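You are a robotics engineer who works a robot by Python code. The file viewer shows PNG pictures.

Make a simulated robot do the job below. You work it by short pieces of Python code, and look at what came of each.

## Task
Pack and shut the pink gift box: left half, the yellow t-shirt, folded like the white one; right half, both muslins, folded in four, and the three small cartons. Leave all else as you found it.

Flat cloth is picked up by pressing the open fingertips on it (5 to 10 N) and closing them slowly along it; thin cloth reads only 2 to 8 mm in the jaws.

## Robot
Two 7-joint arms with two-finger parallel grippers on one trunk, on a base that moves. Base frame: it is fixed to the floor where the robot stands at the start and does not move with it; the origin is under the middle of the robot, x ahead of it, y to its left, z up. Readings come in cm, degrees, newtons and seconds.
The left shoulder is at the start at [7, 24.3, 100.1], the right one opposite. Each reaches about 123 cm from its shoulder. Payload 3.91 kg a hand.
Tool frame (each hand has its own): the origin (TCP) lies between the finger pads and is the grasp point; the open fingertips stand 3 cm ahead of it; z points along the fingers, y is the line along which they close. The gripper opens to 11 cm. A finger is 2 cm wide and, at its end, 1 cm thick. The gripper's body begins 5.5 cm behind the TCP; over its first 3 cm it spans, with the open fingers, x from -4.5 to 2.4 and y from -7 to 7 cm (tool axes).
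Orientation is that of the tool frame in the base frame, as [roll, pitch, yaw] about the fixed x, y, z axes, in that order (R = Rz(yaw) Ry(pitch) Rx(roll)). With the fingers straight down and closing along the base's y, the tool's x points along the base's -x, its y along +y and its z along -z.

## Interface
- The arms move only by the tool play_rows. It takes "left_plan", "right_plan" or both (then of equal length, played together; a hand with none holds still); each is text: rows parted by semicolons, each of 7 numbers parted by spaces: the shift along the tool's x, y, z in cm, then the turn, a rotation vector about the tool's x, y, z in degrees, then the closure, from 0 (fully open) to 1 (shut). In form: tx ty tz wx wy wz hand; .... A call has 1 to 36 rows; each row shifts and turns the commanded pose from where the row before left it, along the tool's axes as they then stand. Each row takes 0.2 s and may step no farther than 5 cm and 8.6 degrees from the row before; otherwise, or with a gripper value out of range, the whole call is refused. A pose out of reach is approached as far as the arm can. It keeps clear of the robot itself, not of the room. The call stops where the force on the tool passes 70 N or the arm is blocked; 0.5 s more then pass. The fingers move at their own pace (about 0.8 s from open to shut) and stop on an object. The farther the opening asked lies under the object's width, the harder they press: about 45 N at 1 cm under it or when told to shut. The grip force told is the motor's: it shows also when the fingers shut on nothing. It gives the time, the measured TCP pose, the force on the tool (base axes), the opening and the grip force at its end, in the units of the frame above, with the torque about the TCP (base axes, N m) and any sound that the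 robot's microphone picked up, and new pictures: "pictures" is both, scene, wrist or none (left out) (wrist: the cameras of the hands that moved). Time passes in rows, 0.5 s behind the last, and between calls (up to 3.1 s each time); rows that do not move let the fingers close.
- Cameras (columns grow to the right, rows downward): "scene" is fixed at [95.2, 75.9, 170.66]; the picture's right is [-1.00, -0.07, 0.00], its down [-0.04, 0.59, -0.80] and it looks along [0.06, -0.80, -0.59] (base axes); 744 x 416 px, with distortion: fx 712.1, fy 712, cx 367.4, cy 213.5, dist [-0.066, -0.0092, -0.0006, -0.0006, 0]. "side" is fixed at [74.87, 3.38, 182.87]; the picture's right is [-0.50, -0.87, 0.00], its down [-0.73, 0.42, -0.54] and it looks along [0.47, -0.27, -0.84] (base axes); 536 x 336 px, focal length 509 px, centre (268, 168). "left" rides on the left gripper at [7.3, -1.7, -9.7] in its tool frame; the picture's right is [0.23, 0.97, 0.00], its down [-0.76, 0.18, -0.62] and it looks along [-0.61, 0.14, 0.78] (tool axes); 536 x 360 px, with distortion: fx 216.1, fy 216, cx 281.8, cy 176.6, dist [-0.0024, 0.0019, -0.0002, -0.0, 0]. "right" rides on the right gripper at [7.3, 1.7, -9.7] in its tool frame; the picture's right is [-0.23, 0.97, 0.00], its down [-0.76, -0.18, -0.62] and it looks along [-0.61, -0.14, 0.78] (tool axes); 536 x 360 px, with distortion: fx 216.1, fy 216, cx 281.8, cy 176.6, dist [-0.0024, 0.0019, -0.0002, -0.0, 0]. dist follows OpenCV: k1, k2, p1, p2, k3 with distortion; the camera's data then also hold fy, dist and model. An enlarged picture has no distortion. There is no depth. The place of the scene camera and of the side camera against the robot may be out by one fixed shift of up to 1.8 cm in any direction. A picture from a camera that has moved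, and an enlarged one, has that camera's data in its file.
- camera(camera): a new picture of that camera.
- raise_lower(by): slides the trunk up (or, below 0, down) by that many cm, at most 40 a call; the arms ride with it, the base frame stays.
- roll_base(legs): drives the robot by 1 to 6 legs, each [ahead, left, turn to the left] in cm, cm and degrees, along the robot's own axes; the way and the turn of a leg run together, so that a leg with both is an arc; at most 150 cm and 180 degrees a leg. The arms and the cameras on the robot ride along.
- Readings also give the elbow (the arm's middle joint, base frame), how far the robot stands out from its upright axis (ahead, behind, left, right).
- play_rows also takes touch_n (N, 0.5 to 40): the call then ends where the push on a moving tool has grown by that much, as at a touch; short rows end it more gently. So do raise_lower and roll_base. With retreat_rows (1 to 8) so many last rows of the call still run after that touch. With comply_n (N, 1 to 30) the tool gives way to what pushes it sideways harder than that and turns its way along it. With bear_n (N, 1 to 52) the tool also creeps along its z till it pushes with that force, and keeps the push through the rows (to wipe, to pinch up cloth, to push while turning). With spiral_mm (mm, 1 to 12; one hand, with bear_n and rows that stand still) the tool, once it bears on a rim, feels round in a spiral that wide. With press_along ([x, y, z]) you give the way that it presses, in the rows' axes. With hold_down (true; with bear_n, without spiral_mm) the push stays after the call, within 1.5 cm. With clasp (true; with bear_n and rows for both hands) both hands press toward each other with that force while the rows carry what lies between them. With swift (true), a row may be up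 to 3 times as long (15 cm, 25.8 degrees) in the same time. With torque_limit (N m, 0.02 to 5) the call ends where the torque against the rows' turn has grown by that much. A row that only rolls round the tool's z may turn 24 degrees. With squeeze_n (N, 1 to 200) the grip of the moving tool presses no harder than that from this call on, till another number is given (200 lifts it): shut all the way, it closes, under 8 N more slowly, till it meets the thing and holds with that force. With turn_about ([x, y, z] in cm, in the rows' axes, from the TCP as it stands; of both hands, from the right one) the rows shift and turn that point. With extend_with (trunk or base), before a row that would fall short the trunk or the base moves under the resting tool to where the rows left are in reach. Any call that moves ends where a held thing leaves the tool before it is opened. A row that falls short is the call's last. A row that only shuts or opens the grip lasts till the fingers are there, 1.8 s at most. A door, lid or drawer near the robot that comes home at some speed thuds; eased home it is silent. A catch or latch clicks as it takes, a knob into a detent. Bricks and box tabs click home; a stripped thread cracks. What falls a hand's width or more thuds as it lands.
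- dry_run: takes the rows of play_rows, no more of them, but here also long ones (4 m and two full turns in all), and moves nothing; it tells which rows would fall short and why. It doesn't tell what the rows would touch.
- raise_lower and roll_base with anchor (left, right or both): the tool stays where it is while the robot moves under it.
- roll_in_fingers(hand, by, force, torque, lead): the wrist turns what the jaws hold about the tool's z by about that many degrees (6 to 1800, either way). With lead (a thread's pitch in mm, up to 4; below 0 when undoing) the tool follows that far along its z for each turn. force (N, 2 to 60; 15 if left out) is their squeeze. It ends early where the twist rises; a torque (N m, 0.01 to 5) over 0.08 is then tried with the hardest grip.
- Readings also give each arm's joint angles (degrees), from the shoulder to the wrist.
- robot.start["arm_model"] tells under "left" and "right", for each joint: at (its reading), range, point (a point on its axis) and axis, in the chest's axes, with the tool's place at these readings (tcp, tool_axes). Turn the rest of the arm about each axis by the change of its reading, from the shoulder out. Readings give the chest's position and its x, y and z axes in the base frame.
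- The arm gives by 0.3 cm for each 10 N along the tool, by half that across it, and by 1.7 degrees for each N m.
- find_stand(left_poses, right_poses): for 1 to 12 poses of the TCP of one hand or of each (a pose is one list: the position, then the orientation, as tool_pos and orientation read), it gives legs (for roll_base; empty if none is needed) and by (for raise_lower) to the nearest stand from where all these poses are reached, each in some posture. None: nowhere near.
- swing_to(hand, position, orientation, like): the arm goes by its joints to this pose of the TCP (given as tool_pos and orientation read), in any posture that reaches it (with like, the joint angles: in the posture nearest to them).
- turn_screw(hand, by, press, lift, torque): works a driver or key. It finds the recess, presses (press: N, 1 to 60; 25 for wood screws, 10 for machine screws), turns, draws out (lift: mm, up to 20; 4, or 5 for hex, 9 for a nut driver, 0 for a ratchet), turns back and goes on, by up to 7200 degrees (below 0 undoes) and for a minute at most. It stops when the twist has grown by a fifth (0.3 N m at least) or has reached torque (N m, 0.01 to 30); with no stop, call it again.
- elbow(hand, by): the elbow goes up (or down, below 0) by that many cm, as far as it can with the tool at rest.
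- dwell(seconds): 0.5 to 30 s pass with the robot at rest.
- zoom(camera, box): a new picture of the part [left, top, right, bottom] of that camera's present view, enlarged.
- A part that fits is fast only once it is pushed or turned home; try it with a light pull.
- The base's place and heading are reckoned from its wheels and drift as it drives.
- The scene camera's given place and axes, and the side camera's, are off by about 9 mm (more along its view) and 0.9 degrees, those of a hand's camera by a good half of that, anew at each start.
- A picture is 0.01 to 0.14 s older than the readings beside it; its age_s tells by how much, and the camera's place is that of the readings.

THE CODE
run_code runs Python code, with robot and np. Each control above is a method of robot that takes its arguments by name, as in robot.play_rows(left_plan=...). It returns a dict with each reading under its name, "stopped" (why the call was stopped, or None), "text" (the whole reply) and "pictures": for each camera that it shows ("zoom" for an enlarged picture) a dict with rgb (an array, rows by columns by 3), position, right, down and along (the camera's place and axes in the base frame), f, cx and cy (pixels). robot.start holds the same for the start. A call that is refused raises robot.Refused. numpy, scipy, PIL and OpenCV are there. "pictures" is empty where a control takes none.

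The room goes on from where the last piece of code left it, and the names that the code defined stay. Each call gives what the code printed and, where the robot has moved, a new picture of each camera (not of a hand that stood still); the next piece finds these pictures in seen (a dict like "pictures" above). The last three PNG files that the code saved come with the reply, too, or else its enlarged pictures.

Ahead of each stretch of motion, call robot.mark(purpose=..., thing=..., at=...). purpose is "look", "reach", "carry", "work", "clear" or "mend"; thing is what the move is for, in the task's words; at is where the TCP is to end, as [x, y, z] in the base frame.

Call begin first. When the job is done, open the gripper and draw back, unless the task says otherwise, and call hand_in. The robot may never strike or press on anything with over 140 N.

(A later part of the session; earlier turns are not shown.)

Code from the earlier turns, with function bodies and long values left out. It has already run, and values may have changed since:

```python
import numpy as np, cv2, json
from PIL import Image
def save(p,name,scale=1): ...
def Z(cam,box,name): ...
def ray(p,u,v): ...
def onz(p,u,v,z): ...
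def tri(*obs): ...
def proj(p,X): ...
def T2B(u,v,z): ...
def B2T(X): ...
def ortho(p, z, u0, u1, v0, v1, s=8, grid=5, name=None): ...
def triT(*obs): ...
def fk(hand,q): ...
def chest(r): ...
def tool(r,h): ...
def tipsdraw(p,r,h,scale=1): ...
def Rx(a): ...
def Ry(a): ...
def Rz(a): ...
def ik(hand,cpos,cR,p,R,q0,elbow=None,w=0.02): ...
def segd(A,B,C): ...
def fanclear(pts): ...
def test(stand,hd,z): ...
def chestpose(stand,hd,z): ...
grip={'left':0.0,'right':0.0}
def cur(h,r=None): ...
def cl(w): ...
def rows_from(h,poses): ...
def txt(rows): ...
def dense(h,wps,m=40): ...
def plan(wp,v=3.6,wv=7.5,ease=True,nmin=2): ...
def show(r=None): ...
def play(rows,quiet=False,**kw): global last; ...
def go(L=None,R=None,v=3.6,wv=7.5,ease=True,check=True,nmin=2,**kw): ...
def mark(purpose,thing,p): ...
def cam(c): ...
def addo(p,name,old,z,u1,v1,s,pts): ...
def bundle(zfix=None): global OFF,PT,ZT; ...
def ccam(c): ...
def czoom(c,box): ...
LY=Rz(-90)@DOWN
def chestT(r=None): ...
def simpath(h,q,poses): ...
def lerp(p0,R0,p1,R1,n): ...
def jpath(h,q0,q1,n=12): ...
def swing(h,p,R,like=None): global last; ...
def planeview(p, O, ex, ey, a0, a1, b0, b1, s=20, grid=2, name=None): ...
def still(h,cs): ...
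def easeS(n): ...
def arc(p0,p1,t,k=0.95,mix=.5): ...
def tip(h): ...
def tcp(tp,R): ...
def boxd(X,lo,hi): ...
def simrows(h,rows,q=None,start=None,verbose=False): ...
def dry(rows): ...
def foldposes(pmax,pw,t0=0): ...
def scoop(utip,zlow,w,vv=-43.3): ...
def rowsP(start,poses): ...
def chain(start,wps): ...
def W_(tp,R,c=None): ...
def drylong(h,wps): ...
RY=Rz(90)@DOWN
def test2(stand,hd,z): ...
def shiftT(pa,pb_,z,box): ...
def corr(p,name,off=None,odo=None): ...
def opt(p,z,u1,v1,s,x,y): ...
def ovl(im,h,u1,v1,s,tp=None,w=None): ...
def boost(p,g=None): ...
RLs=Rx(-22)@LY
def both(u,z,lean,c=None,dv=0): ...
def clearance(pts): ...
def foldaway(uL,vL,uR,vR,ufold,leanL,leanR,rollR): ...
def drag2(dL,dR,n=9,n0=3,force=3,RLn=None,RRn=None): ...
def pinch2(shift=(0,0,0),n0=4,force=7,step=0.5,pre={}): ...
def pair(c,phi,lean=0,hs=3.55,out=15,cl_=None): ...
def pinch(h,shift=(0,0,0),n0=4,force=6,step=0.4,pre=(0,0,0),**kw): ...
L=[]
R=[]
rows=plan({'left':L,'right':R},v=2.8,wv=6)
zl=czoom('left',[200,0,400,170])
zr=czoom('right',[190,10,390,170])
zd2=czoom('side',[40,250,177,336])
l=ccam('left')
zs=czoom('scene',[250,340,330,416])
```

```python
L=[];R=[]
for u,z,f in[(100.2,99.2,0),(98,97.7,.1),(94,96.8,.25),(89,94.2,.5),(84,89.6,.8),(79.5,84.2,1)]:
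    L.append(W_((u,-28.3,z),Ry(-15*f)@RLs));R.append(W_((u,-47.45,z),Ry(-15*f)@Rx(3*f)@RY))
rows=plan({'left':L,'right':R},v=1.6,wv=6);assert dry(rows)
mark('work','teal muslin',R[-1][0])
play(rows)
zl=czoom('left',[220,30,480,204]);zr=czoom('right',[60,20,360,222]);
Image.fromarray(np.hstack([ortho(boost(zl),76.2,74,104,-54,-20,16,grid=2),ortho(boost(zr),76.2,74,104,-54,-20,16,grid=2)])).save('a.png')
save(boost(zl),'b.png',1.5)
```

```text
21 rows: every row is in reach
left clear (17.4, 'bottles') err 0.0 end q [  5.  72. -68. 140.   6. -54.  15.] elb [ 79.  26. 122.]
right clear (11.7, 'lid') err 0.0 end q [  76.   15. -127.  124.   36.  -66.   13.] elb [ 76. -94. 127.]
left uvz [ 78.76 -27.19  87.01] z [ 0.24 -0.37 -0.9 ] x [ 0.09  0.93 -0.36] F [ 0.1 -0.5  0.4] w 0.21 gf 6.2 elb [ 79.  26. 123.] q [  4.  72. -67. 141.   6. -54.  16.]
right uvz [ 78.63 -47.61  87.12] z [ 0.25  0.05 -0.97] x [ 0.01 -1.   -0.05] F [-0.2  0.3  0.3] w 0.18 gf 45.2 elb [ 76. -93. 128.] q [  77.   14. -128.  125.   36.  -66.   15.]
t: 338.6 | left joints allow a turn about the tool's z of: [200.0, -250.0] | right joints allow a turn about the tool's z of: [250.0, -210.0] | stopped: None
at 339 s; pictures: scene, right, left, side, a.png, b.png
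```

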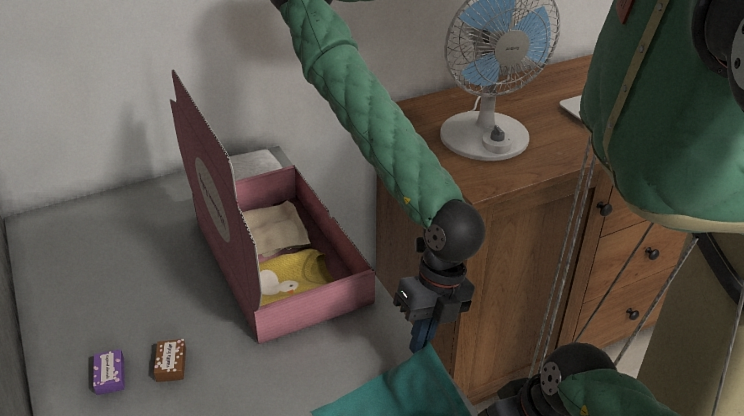

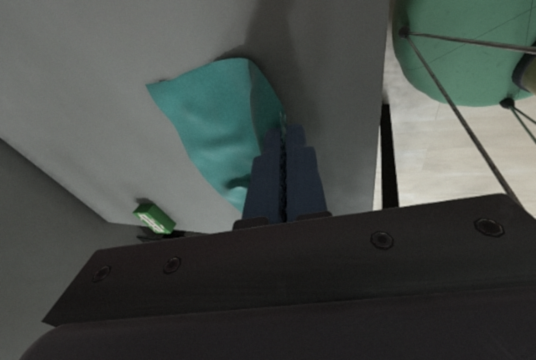

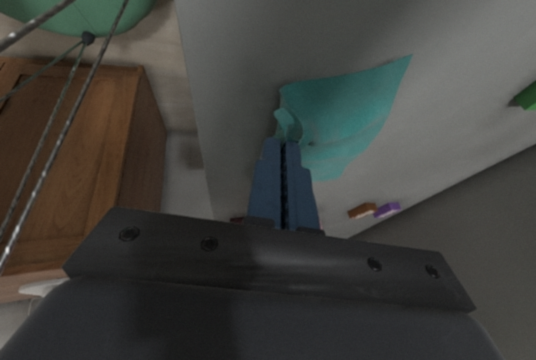

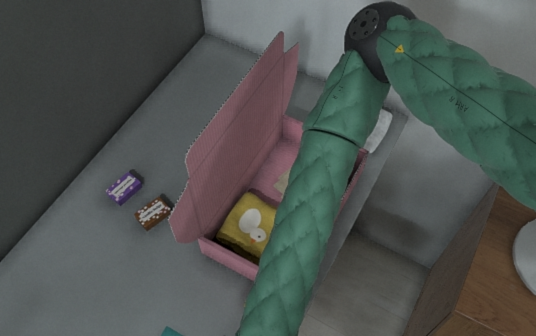

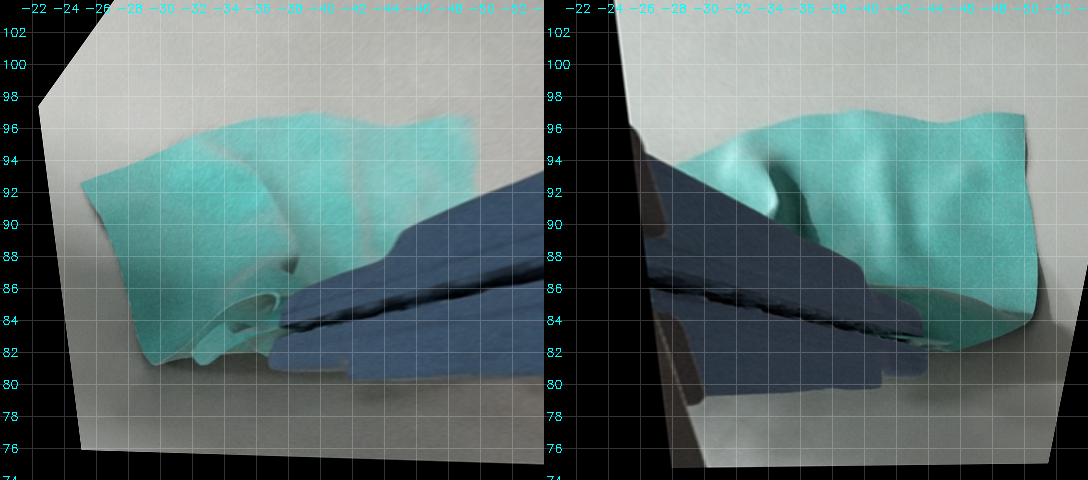

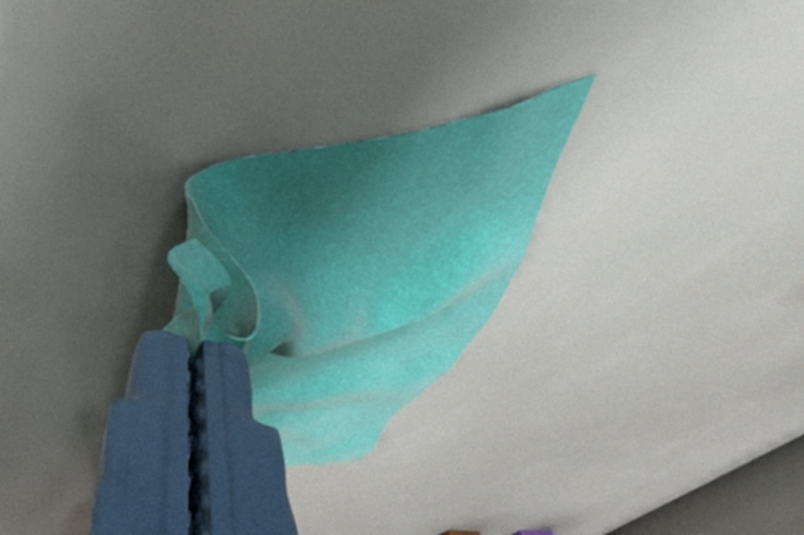

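```python
L=[W_((76,-27.3,84.0),Ry(-15)@RLs)];R=[W_((75,-46.4,84.6),Ry(-15)@Rx(3)@RY)]
rows=plan({'left':L,'right':R},v=1.3,wv=6);assert dry(rows)
mark('work','teal muslin',R[-1][0])
play(rows)
zl=czoom('left',[220,30,480,204]);zr=czoom('right',[60,20,360,222]);
Image.fromarray(np.hstack([ortho(boost(zl),76.2,72,102,-54,-20,16,grid=2),ortho(boost(zr),76.2,72,102,-54,-20,16,grid=2)])).save('a.png')
save(boost(zl),'b.png',1.5)
```

```text
6 rows: every row is in reach
left clear (22.1, 'crates') err 0.0 end q [  1.  72. -68. 142.   1. -55.  18.] elb [ 78.  27. 122.]
right clear (18.8, 'fan') err 0.0 end q [  75.   14. -129.  128.   33.  -69.   18.] elb [ 76. -93. 126.]
left uvz [ 75.24 -26.2   86.66] z [ 0.24 -0.38 -0.89] x [ 0.1   0.93 -0.36] F [ 0.2 -0.8  0.3] w 0.21 gf 6.9 elb [ 77.  27. 123.] q [  0.  73. -68. 142.  -0. -54.  18.]
right uvz [ 74.21 -46.55  87.45] z [ 0.26  0.05 -0.96] x [ 0.02 -1.   -0.05] F [-0.   0.7  0. ] w 0.18 gf 44.9 elb [ 76. -93. 126.] q [  75.   14. -129.  129.   33.  -71.   18.]
t: 340.3 | left joints allow a turn about the tool's z of: [220.0, -250.0] | right joints allow a turn about the tool's z of: [250.0, -210.0] | stopped: None
at 340 s; pictures: scene, right, left, side, a.png, b.png
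```

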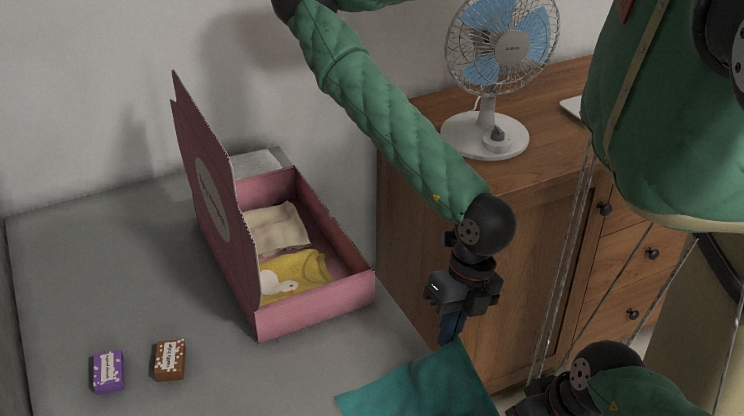

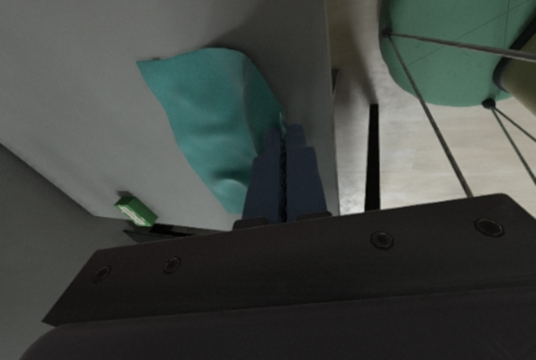

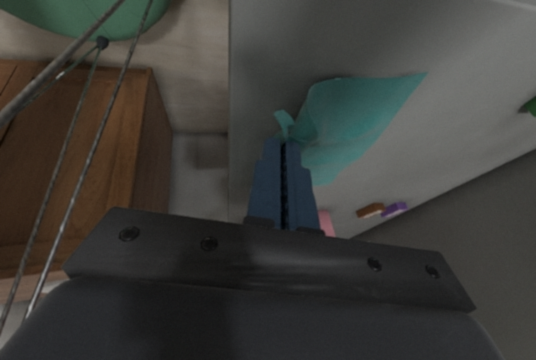

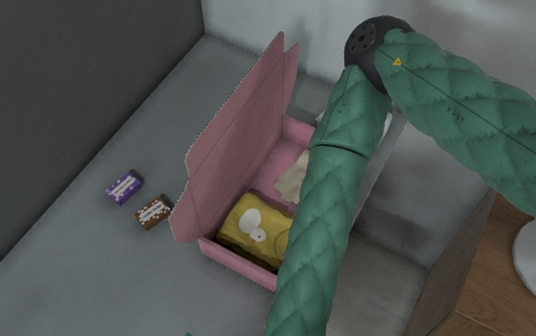

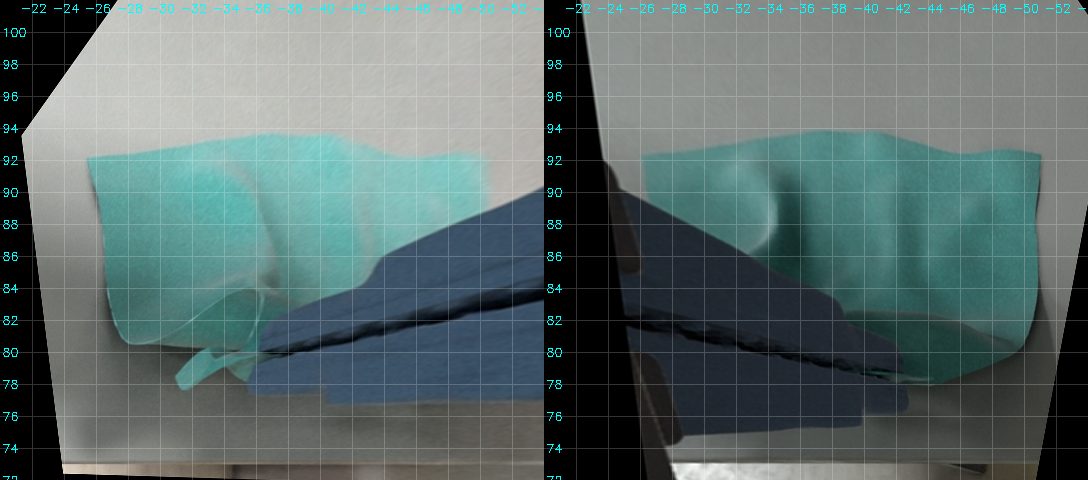

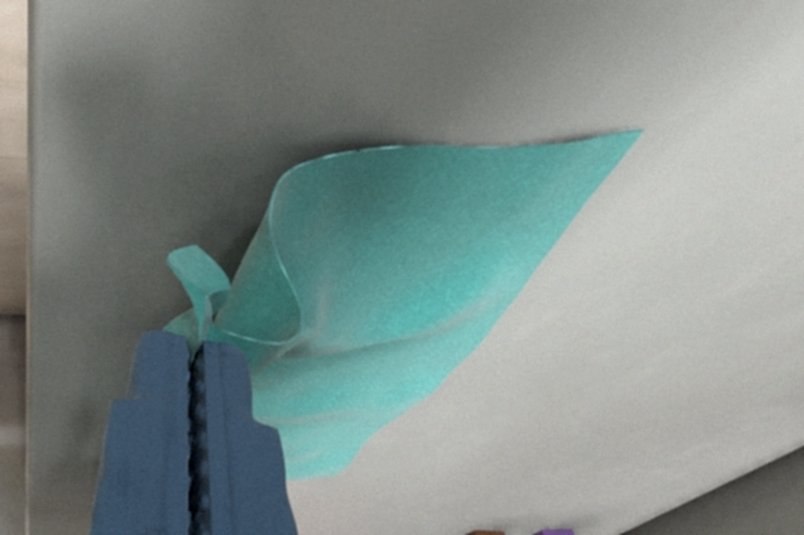

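```python
a=tip('left');b=tip('right');L=[];R=[]
uL,vL,uR,vR=89.8,-28.1,90.1,-49.1
for t,z,f in[(0.25,85.3,.25),(0.52,85.6,.55),(0.79,82.3,.85),(1,77.4,1)]:
    L.append(W_((a[0]+(uL-a[0])*t,a[1]+(vL-a[1])*t,z),Ry(-15+(25+15)*f)@RLs))
    R.append(W_((b[0]+(uR-b[0])*t,b[1]+(vR-b[1])*f,z),Ry(-15+(18+15)*f)@Rx(3+(-27-3)*f)@RY))
    print(np.linalg.norm((L[-1][0]+3*L[-1][1][:,2])-(R[-1][0]-1.4*R[-1][1][:,2]-R[-1][1][:,0])))
p,Rr=cur('right');print('now',np.linalg.norm(a-(p-1.4*Rr[:,2]-Rr[:,0])))
rows=plan({'left':L,'right':R},v=1.9,wv=5);print(dry(rows))
```

```text
18.738907640446723
18.597140485550717
18.519415887403905
18.460037774113857
now 19.0440153124084
14 rows: every row is in reach
left clear (7.7, 'bottles') err 0.0 end q [ 21.  67. -65. 114.  85. -53. -29.] elb [ 84.  22. 120.]
right clear (5.9, 'lid') err 0.0 end q [  75.   -4. -127.   88.   83.  -85.  -21.] elb [ 84. -77. 126.]
True
at 340 s; pictures: scene, side
```

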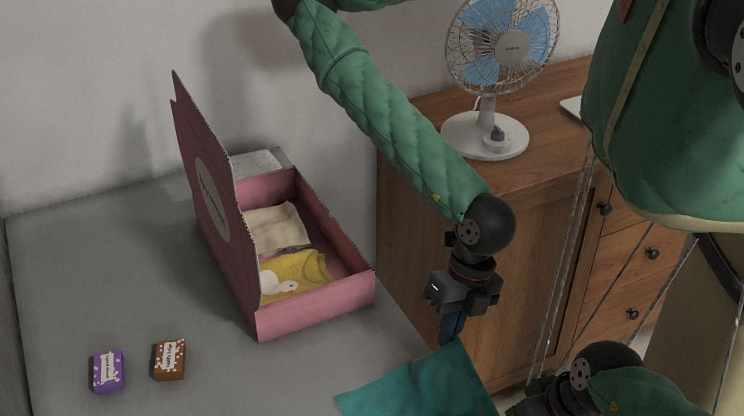

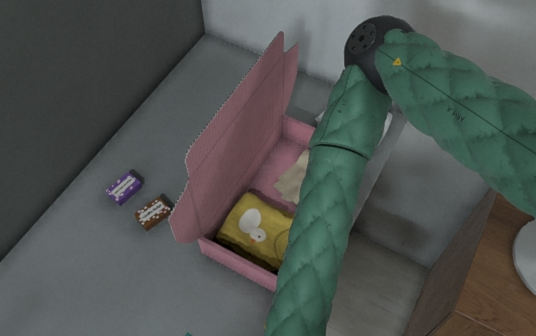

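```python
L=[];R=[];vR=-49.45
for t,z,f in[(0.25,85.3,.25),(0.52,85.6,.55),(0.79,82.3,.85),(1,77.4,1)]:
    L.append(W_((a[0]+(uL-a[0])*t,a[1]+(vL-a[1])*t,z),Ry(-15+(25+15)*f)@RLs))
    R.append(W_((b[0]+(uR-b[0])*t,b[1]+(vR-b[1])*f,z),Ry(-15+(18+15)*f)@Rx(3+(-27-3)*f)@RY))
rows=plan({'left':L,'right':R},v=1.9,wv=5);assert dry(rows)
mark('work','teal muslin',R[-1][0])
play(rows)
zl=czoom('left',[110,30,420,238]);zr=czoom('right',[150,20,460,228]);
Image.fromarray(np.hstack([ortho(boost(zl),76.4,74,98,-54,-22,18,grid=2),ortho(boost(zr),76.4,74,98,-54,-22,18,grid=2)])).save('a.png')
save(boost(zl),'b.png',1.5);save(boost(zr),'c.png',1.5)
```

```text
14 rows: every row is in reach
left clear (7.7, 'bottles') err 0.0 end q [ 21.  67. -65. 114.  85. -53. -29.] elb [ 84.  22. 120.]
right clear (5.8, 'lid') err 0.0 end q [  75.   -4. -127.   88.   83.  -85.  -21.] elb [ 84. -78. 126.]
left uvz [ 91.04 -26.9   79.95] z [-0.39 -0.38 -0.84] x [-0.16  0.93 -0.34] F [ 0.1 -1.6  1.1] w 0.21 gf 7.0 elb [ 85.  22. 121.] q [ 22.  68. -68. 115.  85. -51. -29.]
right uvz [ 90.96 -48.08  79.96] z [-0.27 -0.46 -0.85] x [ 0.14 -0.89  0.43] F [-0.2  1.8  0.2] w 0.18 gf 45.2 elb [ 84. -78. 127.] q [  76.   -4. -128.   89.   84.  -84.  -19.]
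t: 344.1 | left joints allow a turn about the tool's z of: [140.0, -200.0] | right joints allow a turn about the tool's z of: [200.0, -150.0] | stopped: None
at 344 s; pictures: scene, right, left, side, a.png, b.png, c.png
```

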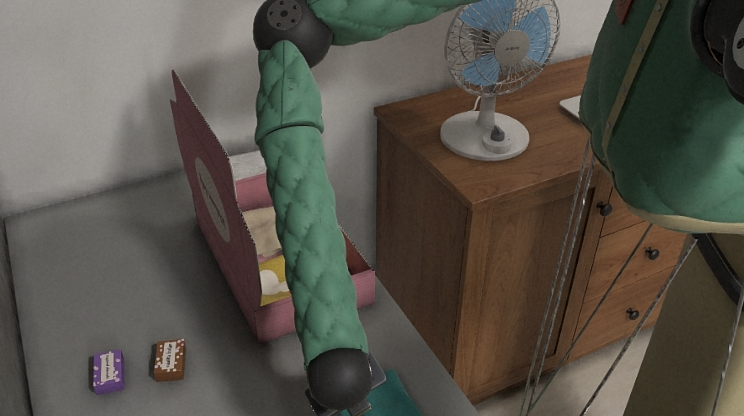

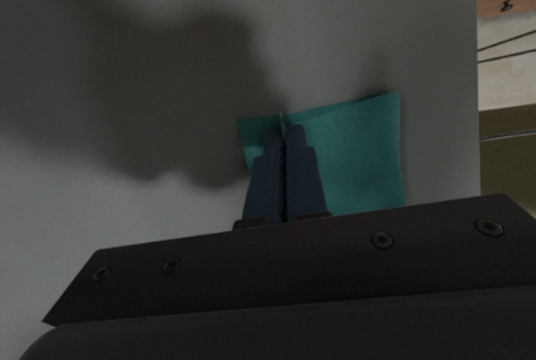

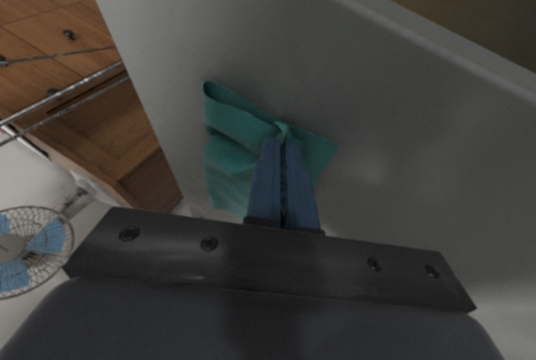

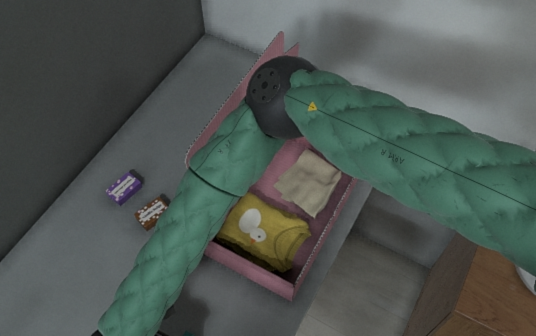

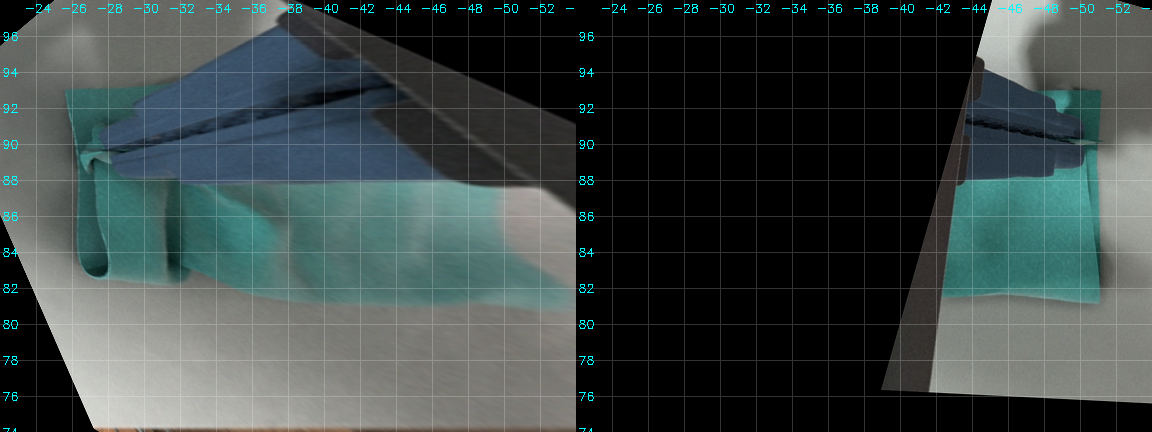

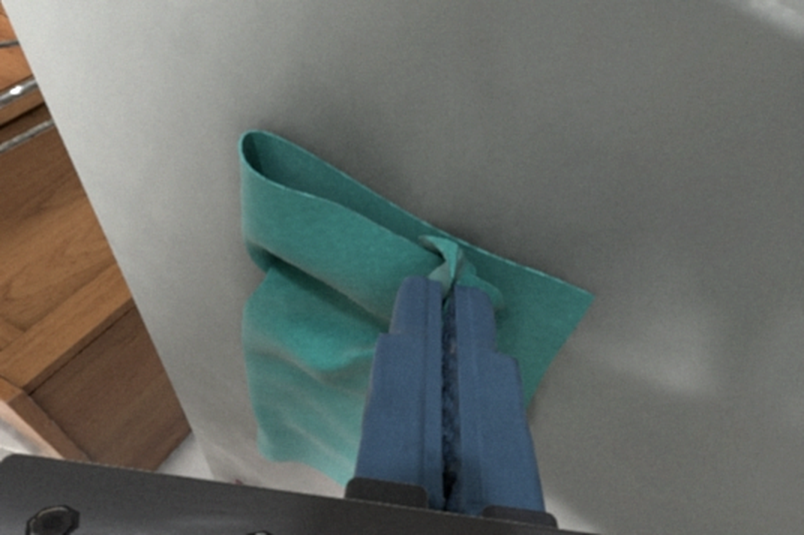

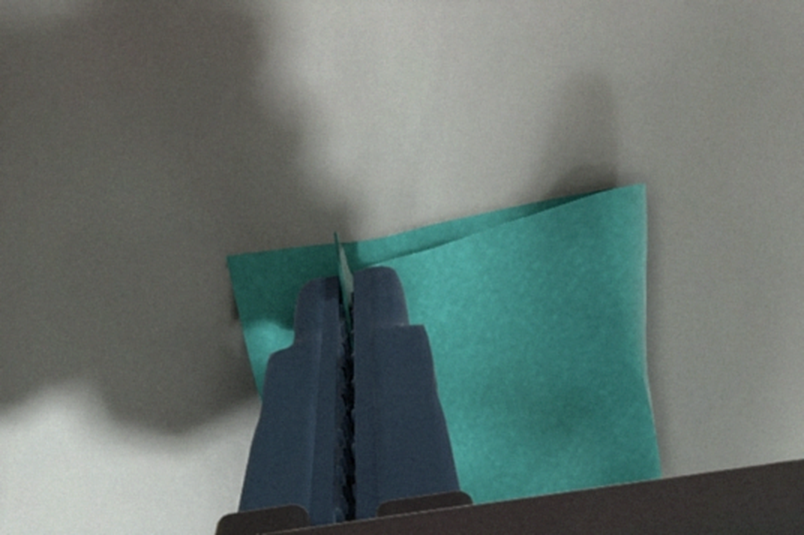

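```python
a=tip('left');b=tip('right');Ra=cur('left')[1];Rb=cur('right')[1]
c2=cl(2.0)
L=[W_(a+[1.3,.2,0],Ry(-8)@Ra,c2),W_(a+[4.2,.9,-.1],Ry(-17)@Ra,c2),W_(a+[5.2,.8,2.5],Ry(-17)@Ra,c2),W_((94,-31,85),Ry(12)@Rx(-10)@Rz(-45)@LY,cl(4))]
R=[W_(b+[1.3,-.1,0],Ry(-6)@Rb,c2),W_(b+[4.2,-.4,0],Ry(-14)@Rb,c2),W_(b+[5.0,-.3,2.5],Ry(-14)@Rb,c2),W_((88.5,-46,86),Ry(-8)@Rx(-4)@Rz(-45)@RY,cl(4))]
r1=plan({'left':L,'right':R},v=1.7,wv=6.5,ease=True)
r1={h:np.vstack([[[0,0,0,0,0,0,c2]]*2,r]) for h,r in r1.items()}
assert dry(r1)
mark('clear','teal muslin',L[-1][0])
play(r1)
zl=czoom('left',[110,30,420,238]);zr=czoom('right',[150,0,460,208]);
Image.fromarray(np.hstack([ortho(boost(zl),76.4,74,98,-54,-22,18,grid=2),ortho(boost(zr),76.4,74,98,-54,-22,18,grid=2)])).save('a.png')
save(boost(zl),'b.png',1.5);save(boost(zr),'c.png',1.5)
```

```text
17 rows: every row is in reach
left clear (7.5, 'bottles') err 0.0 end q [ 33.  66. -70. 122.  68. -67. -57.] elb [ 89.  20. 121.]
right clear (5.9, 'lid') err 0.0 end q [  76.   11. -118.  113.   55.  -72.   44.] elb [ 79. -90. 128.]
left uvz [ 94.58 -30.46  87.76] z [-0.21 -0.17 -0.96] x [ 0.67  0.7  -0.27] F [ 0.3 -0.1  0.3] w 3.99 gf 0.0 elb [ 88.  19. 122.] q [ 32.  67. -69. 123.  68. -67. -57.]
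right uvz [ 88.12 -45.84  89.01] z [ 0.14 -0.07 -0.99] x [-0.71 -0.7  -0.05] F [-0.3  0.2  0.3] w 3.96 gf 0.0 elb [ 77. -91. 126.] q [  74.   12. -115.  114.   53.  -75.   43.]
t: 348.4 | left joints allow a turn about the tool's z of: [110.0, -230.0] | right joints allow a turn about the tool's z of: [200.0, -240.0] | stopped: None
at 348 s; pictures: scene, right, left, side, a.png, b.png, c.png
```

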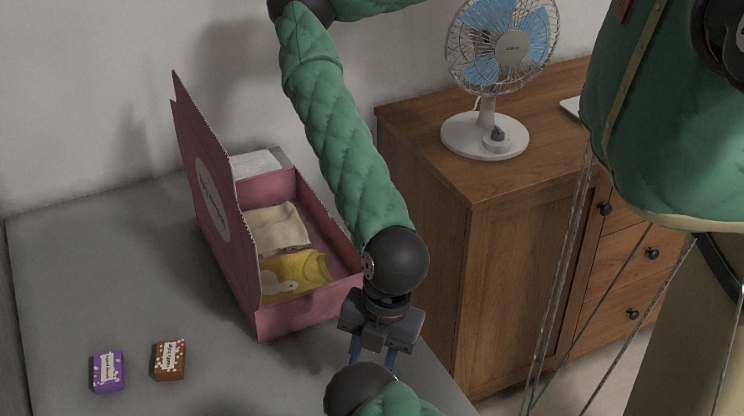

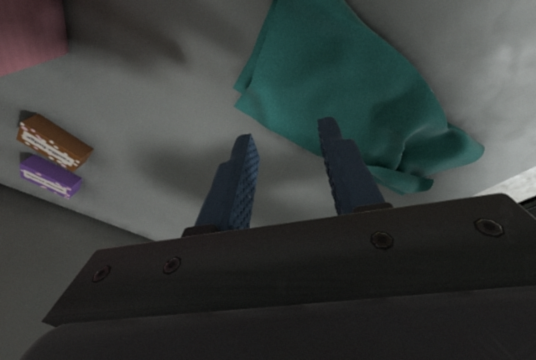

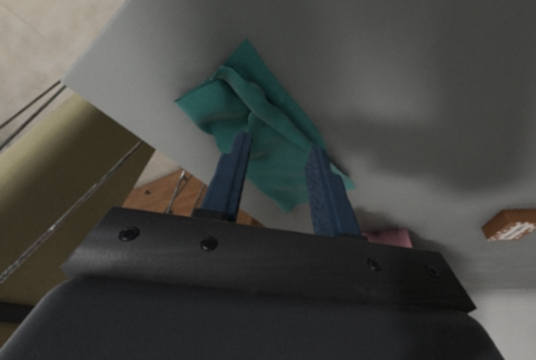

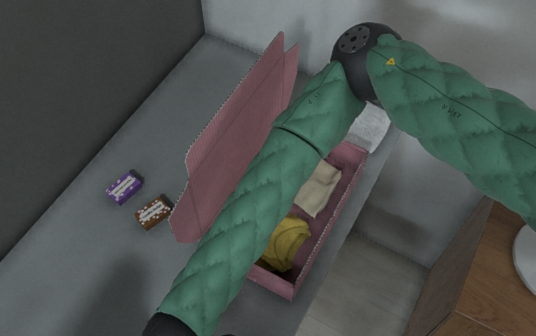

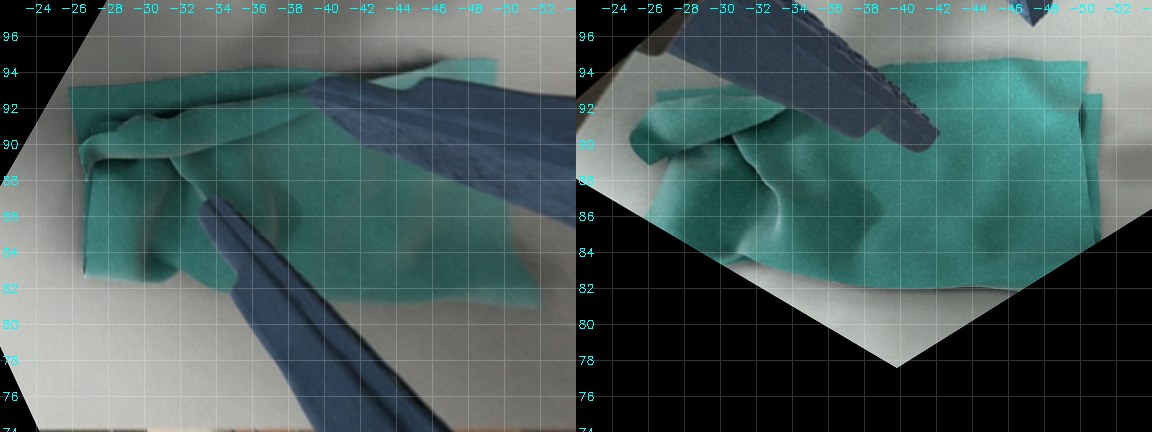

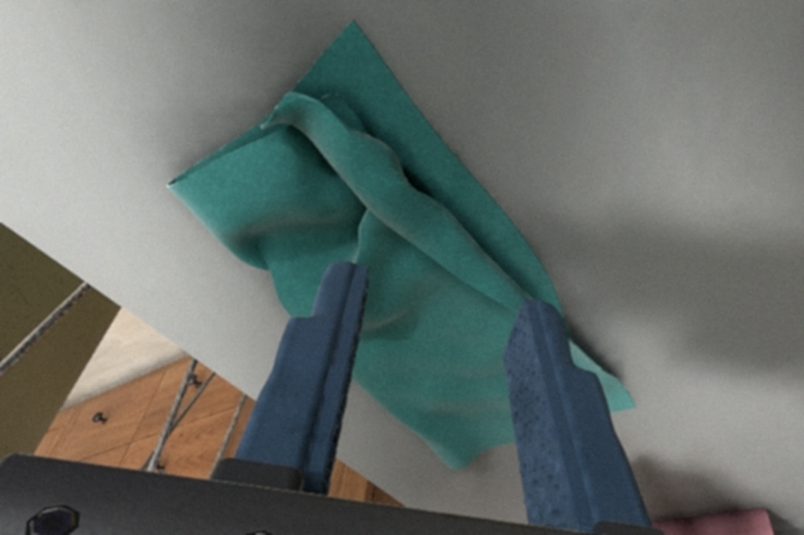

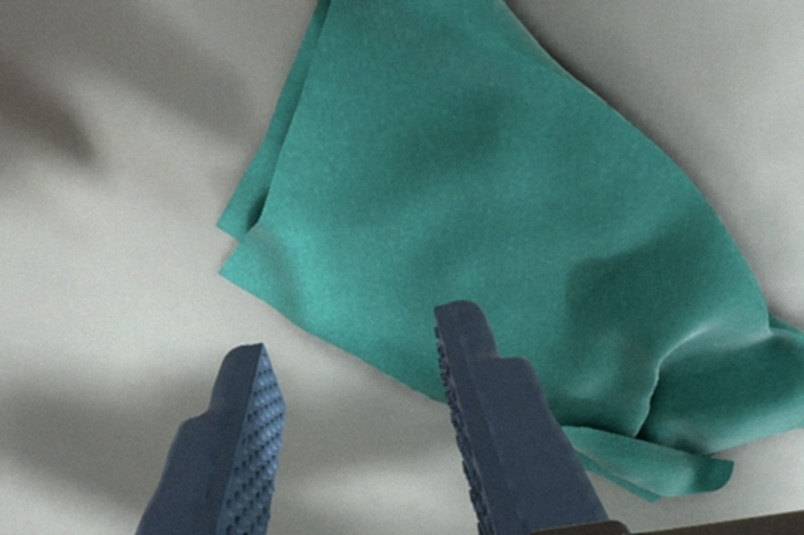

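```python
zl=czoom('left',[170,30,290,140]);save(boost(zl),'a.png',2)
zr=czoom('right',[345,115,490,212]);save(boost(zr),'b.png',2)
```

```text
at 348 s; pictures: a.png, b.png
```

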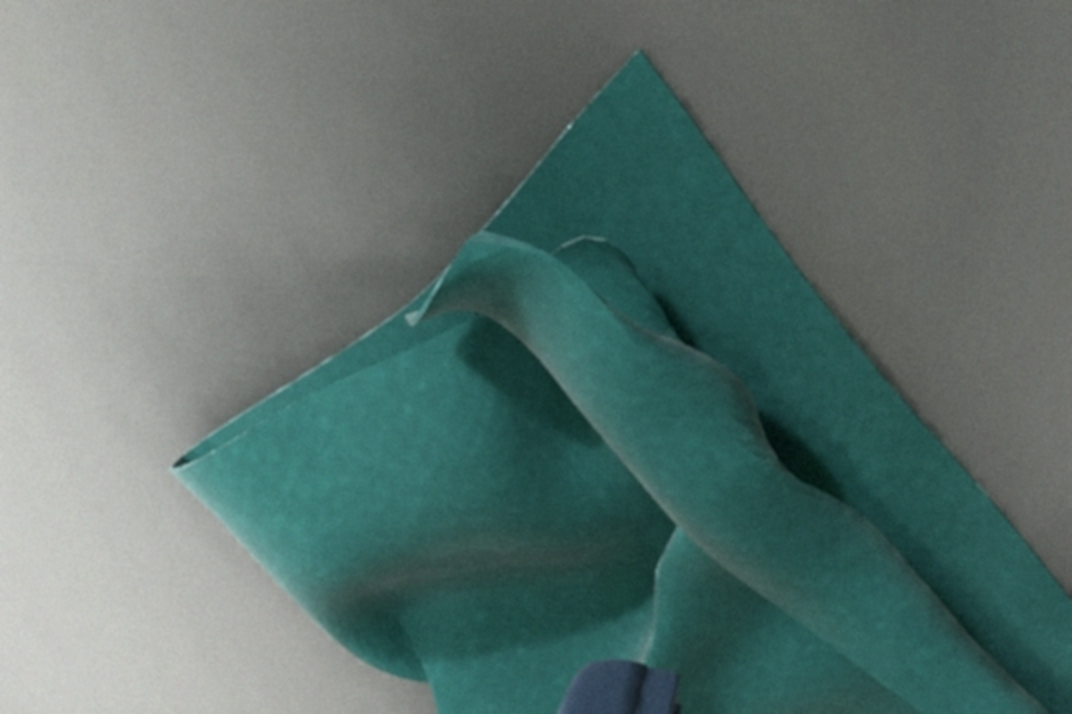

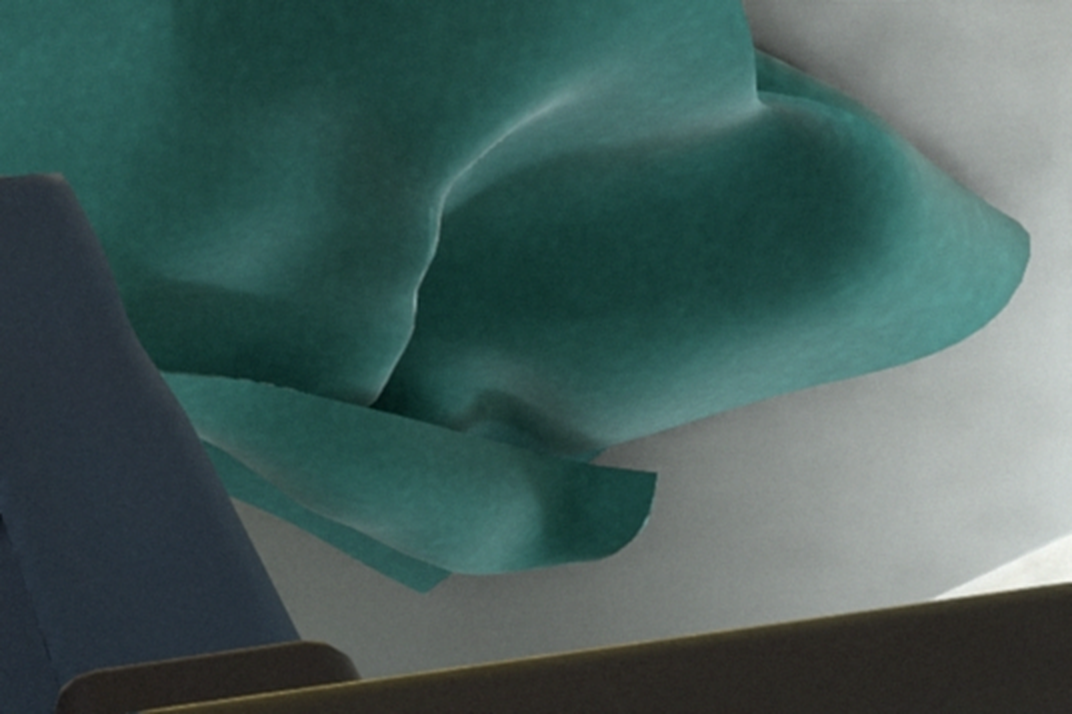

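```python
print(triT((zl,204,159),(zr,328,236)),triT((zl,339,263),(zr,186,203)),triT((zl,319,25),(zr,213,296)))
RQ=Ry(-1.5)@Rx(-2)@LY
L=[W_((88,-29,81.5),Ry(3)@Rx(-5)@Rz(-12)@LY,cl(.4)),W_((85.8,-28.5,79),RQ,cl(.4)),W_((85.8,-28.5,76.8),RQ,cl(.4))]
mark('mend','teal muslin',L[-1][0])
go(L=L,v=2.0,wv=6.5)
zl=czoom('left',[170,60,420,228]);save(boost(zl),'a.png',2)
im=ortho(boost(zl),76.6,79,97,-40,-23,40,grid=1);ovl(im,'left',97,-23,40);Image.fromarray(im).save('b.png')
```

```text
(array([ 88.5, -26.7,  77. ]), [0.09, 0.09]) (array([ 90. , -31.2,  77.3]), [0.23, 0.23]) (array([ 93. , -25.9,  76. ]), [0.09, 0.09])
11 rows: every row is in reach
left clear (10.9, 'bottles') err 0.0 end q [ 19.  62. -70. 127.  36. -72.   2.] elb [ 84.  20. 115.]
left uvz [ 85.69 -28.42  79.8 ] z [ 0.02 -0.04 -1.  ] x [-0.    1.   -0.04] F [ 0.2 -0.4  0.2] w 0.39 gf 0.1 elb [ 84.  19. 116.] q [ 20.  63. -71. 127.  36. -71.   3.]
right uvz [ 88.11 -45.84  88.98] z [ 0.14 -0.07 -0.99] x [-0.71 -0.7  -0.05] F [-0.3  0.5  0. ] w 3.96 gf 0.1 elb [ 77. -91. 125.] q [  74.   12. -115.  114.   53.  -75.   43.]
t: 351.1 | left joints allow a turn about the tool's z of: [210.0, -240.0] | stopped: None
at 351 s; pictures: scene, left, side, a.png, b.png
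```

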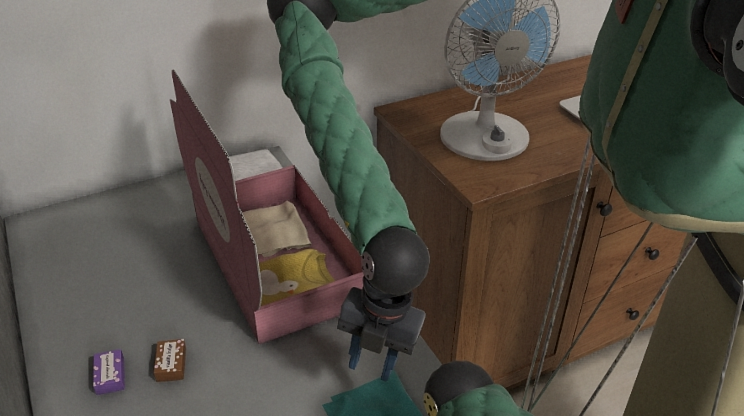

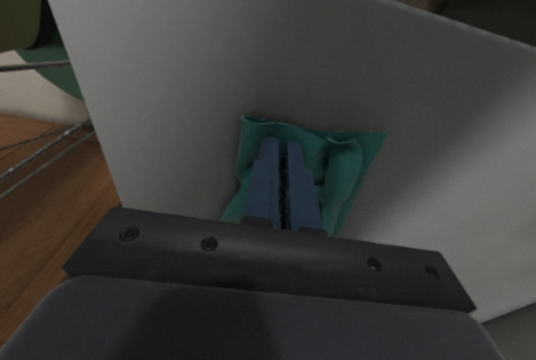

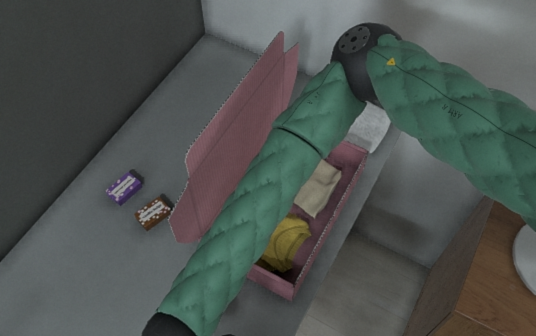

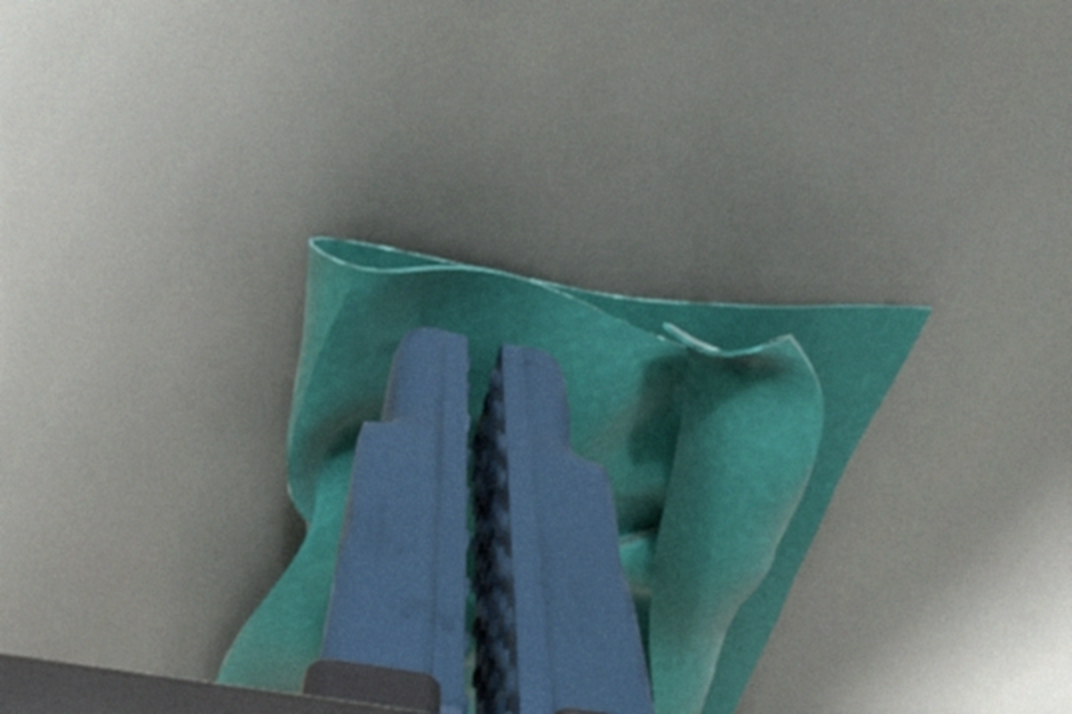

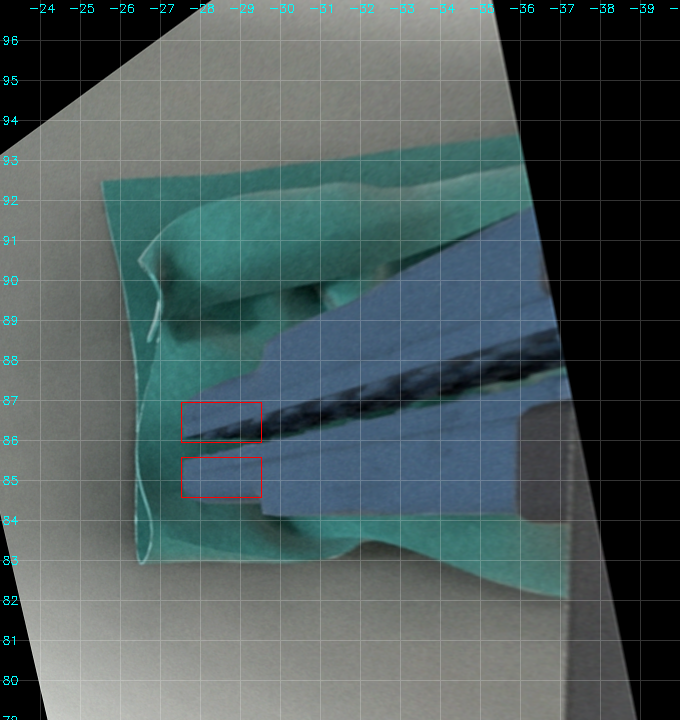

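```python
p,R=cur('left');p=p+[0,0,-.35]
poses=[(p,R,grip['left'])]*4
for w in np.linspace(.4,8.8,11)[1:]:
    poses.append((p+[(w-.4)/2,0,(w-.4)/2*.026],R,cl(w)))
poses+=[poses[-1]]
mark('mend','teal muslin',poses[-1][0])
play({'left':rows_from('left',poses)},bear_n=3)
zl=czoom('left',[150,60,440,255]);save(boost(zl),'a.png',2)
im=ortho(boost(zl),76.6,79,98,-42,-23,36,grid=1);ovl(im,'left',98,-23,36);Image.fromarray(im).save('b.png')
zr=czoom('right',[200,60,490,255]);save(boost(zr),'c.png',2)
```

```text
left uvz [ 89.95 -28.44  79.33] z [ 0.02 -0.04 -1.  ] x [-0.    1.   -0.04] F [ 0.2 -0.7  2.8] w 8.82 gf 0.0 elb [ 85.  19. 117.] q [ 22.  63. -70. 124.  40. -70.  -1.]
right uvz [ 88.11 -45.85  88.98] z [ 0.14 -0.07 -0.99] x [-0.71 -0.7  -0.05] F [-0.3  0.7  0.1] w 3.96 gf 0.0 elb [ 77. -91. 125.] q [  74.   12. -115.  114.   53.  -75.   43.]
t: 354.5 | left joints allow a turn about the tool's z of: [180.0, -240.0] | stopped: None
at 355 s; pictures: scene, left, side, a.png, b.png, c.png
```

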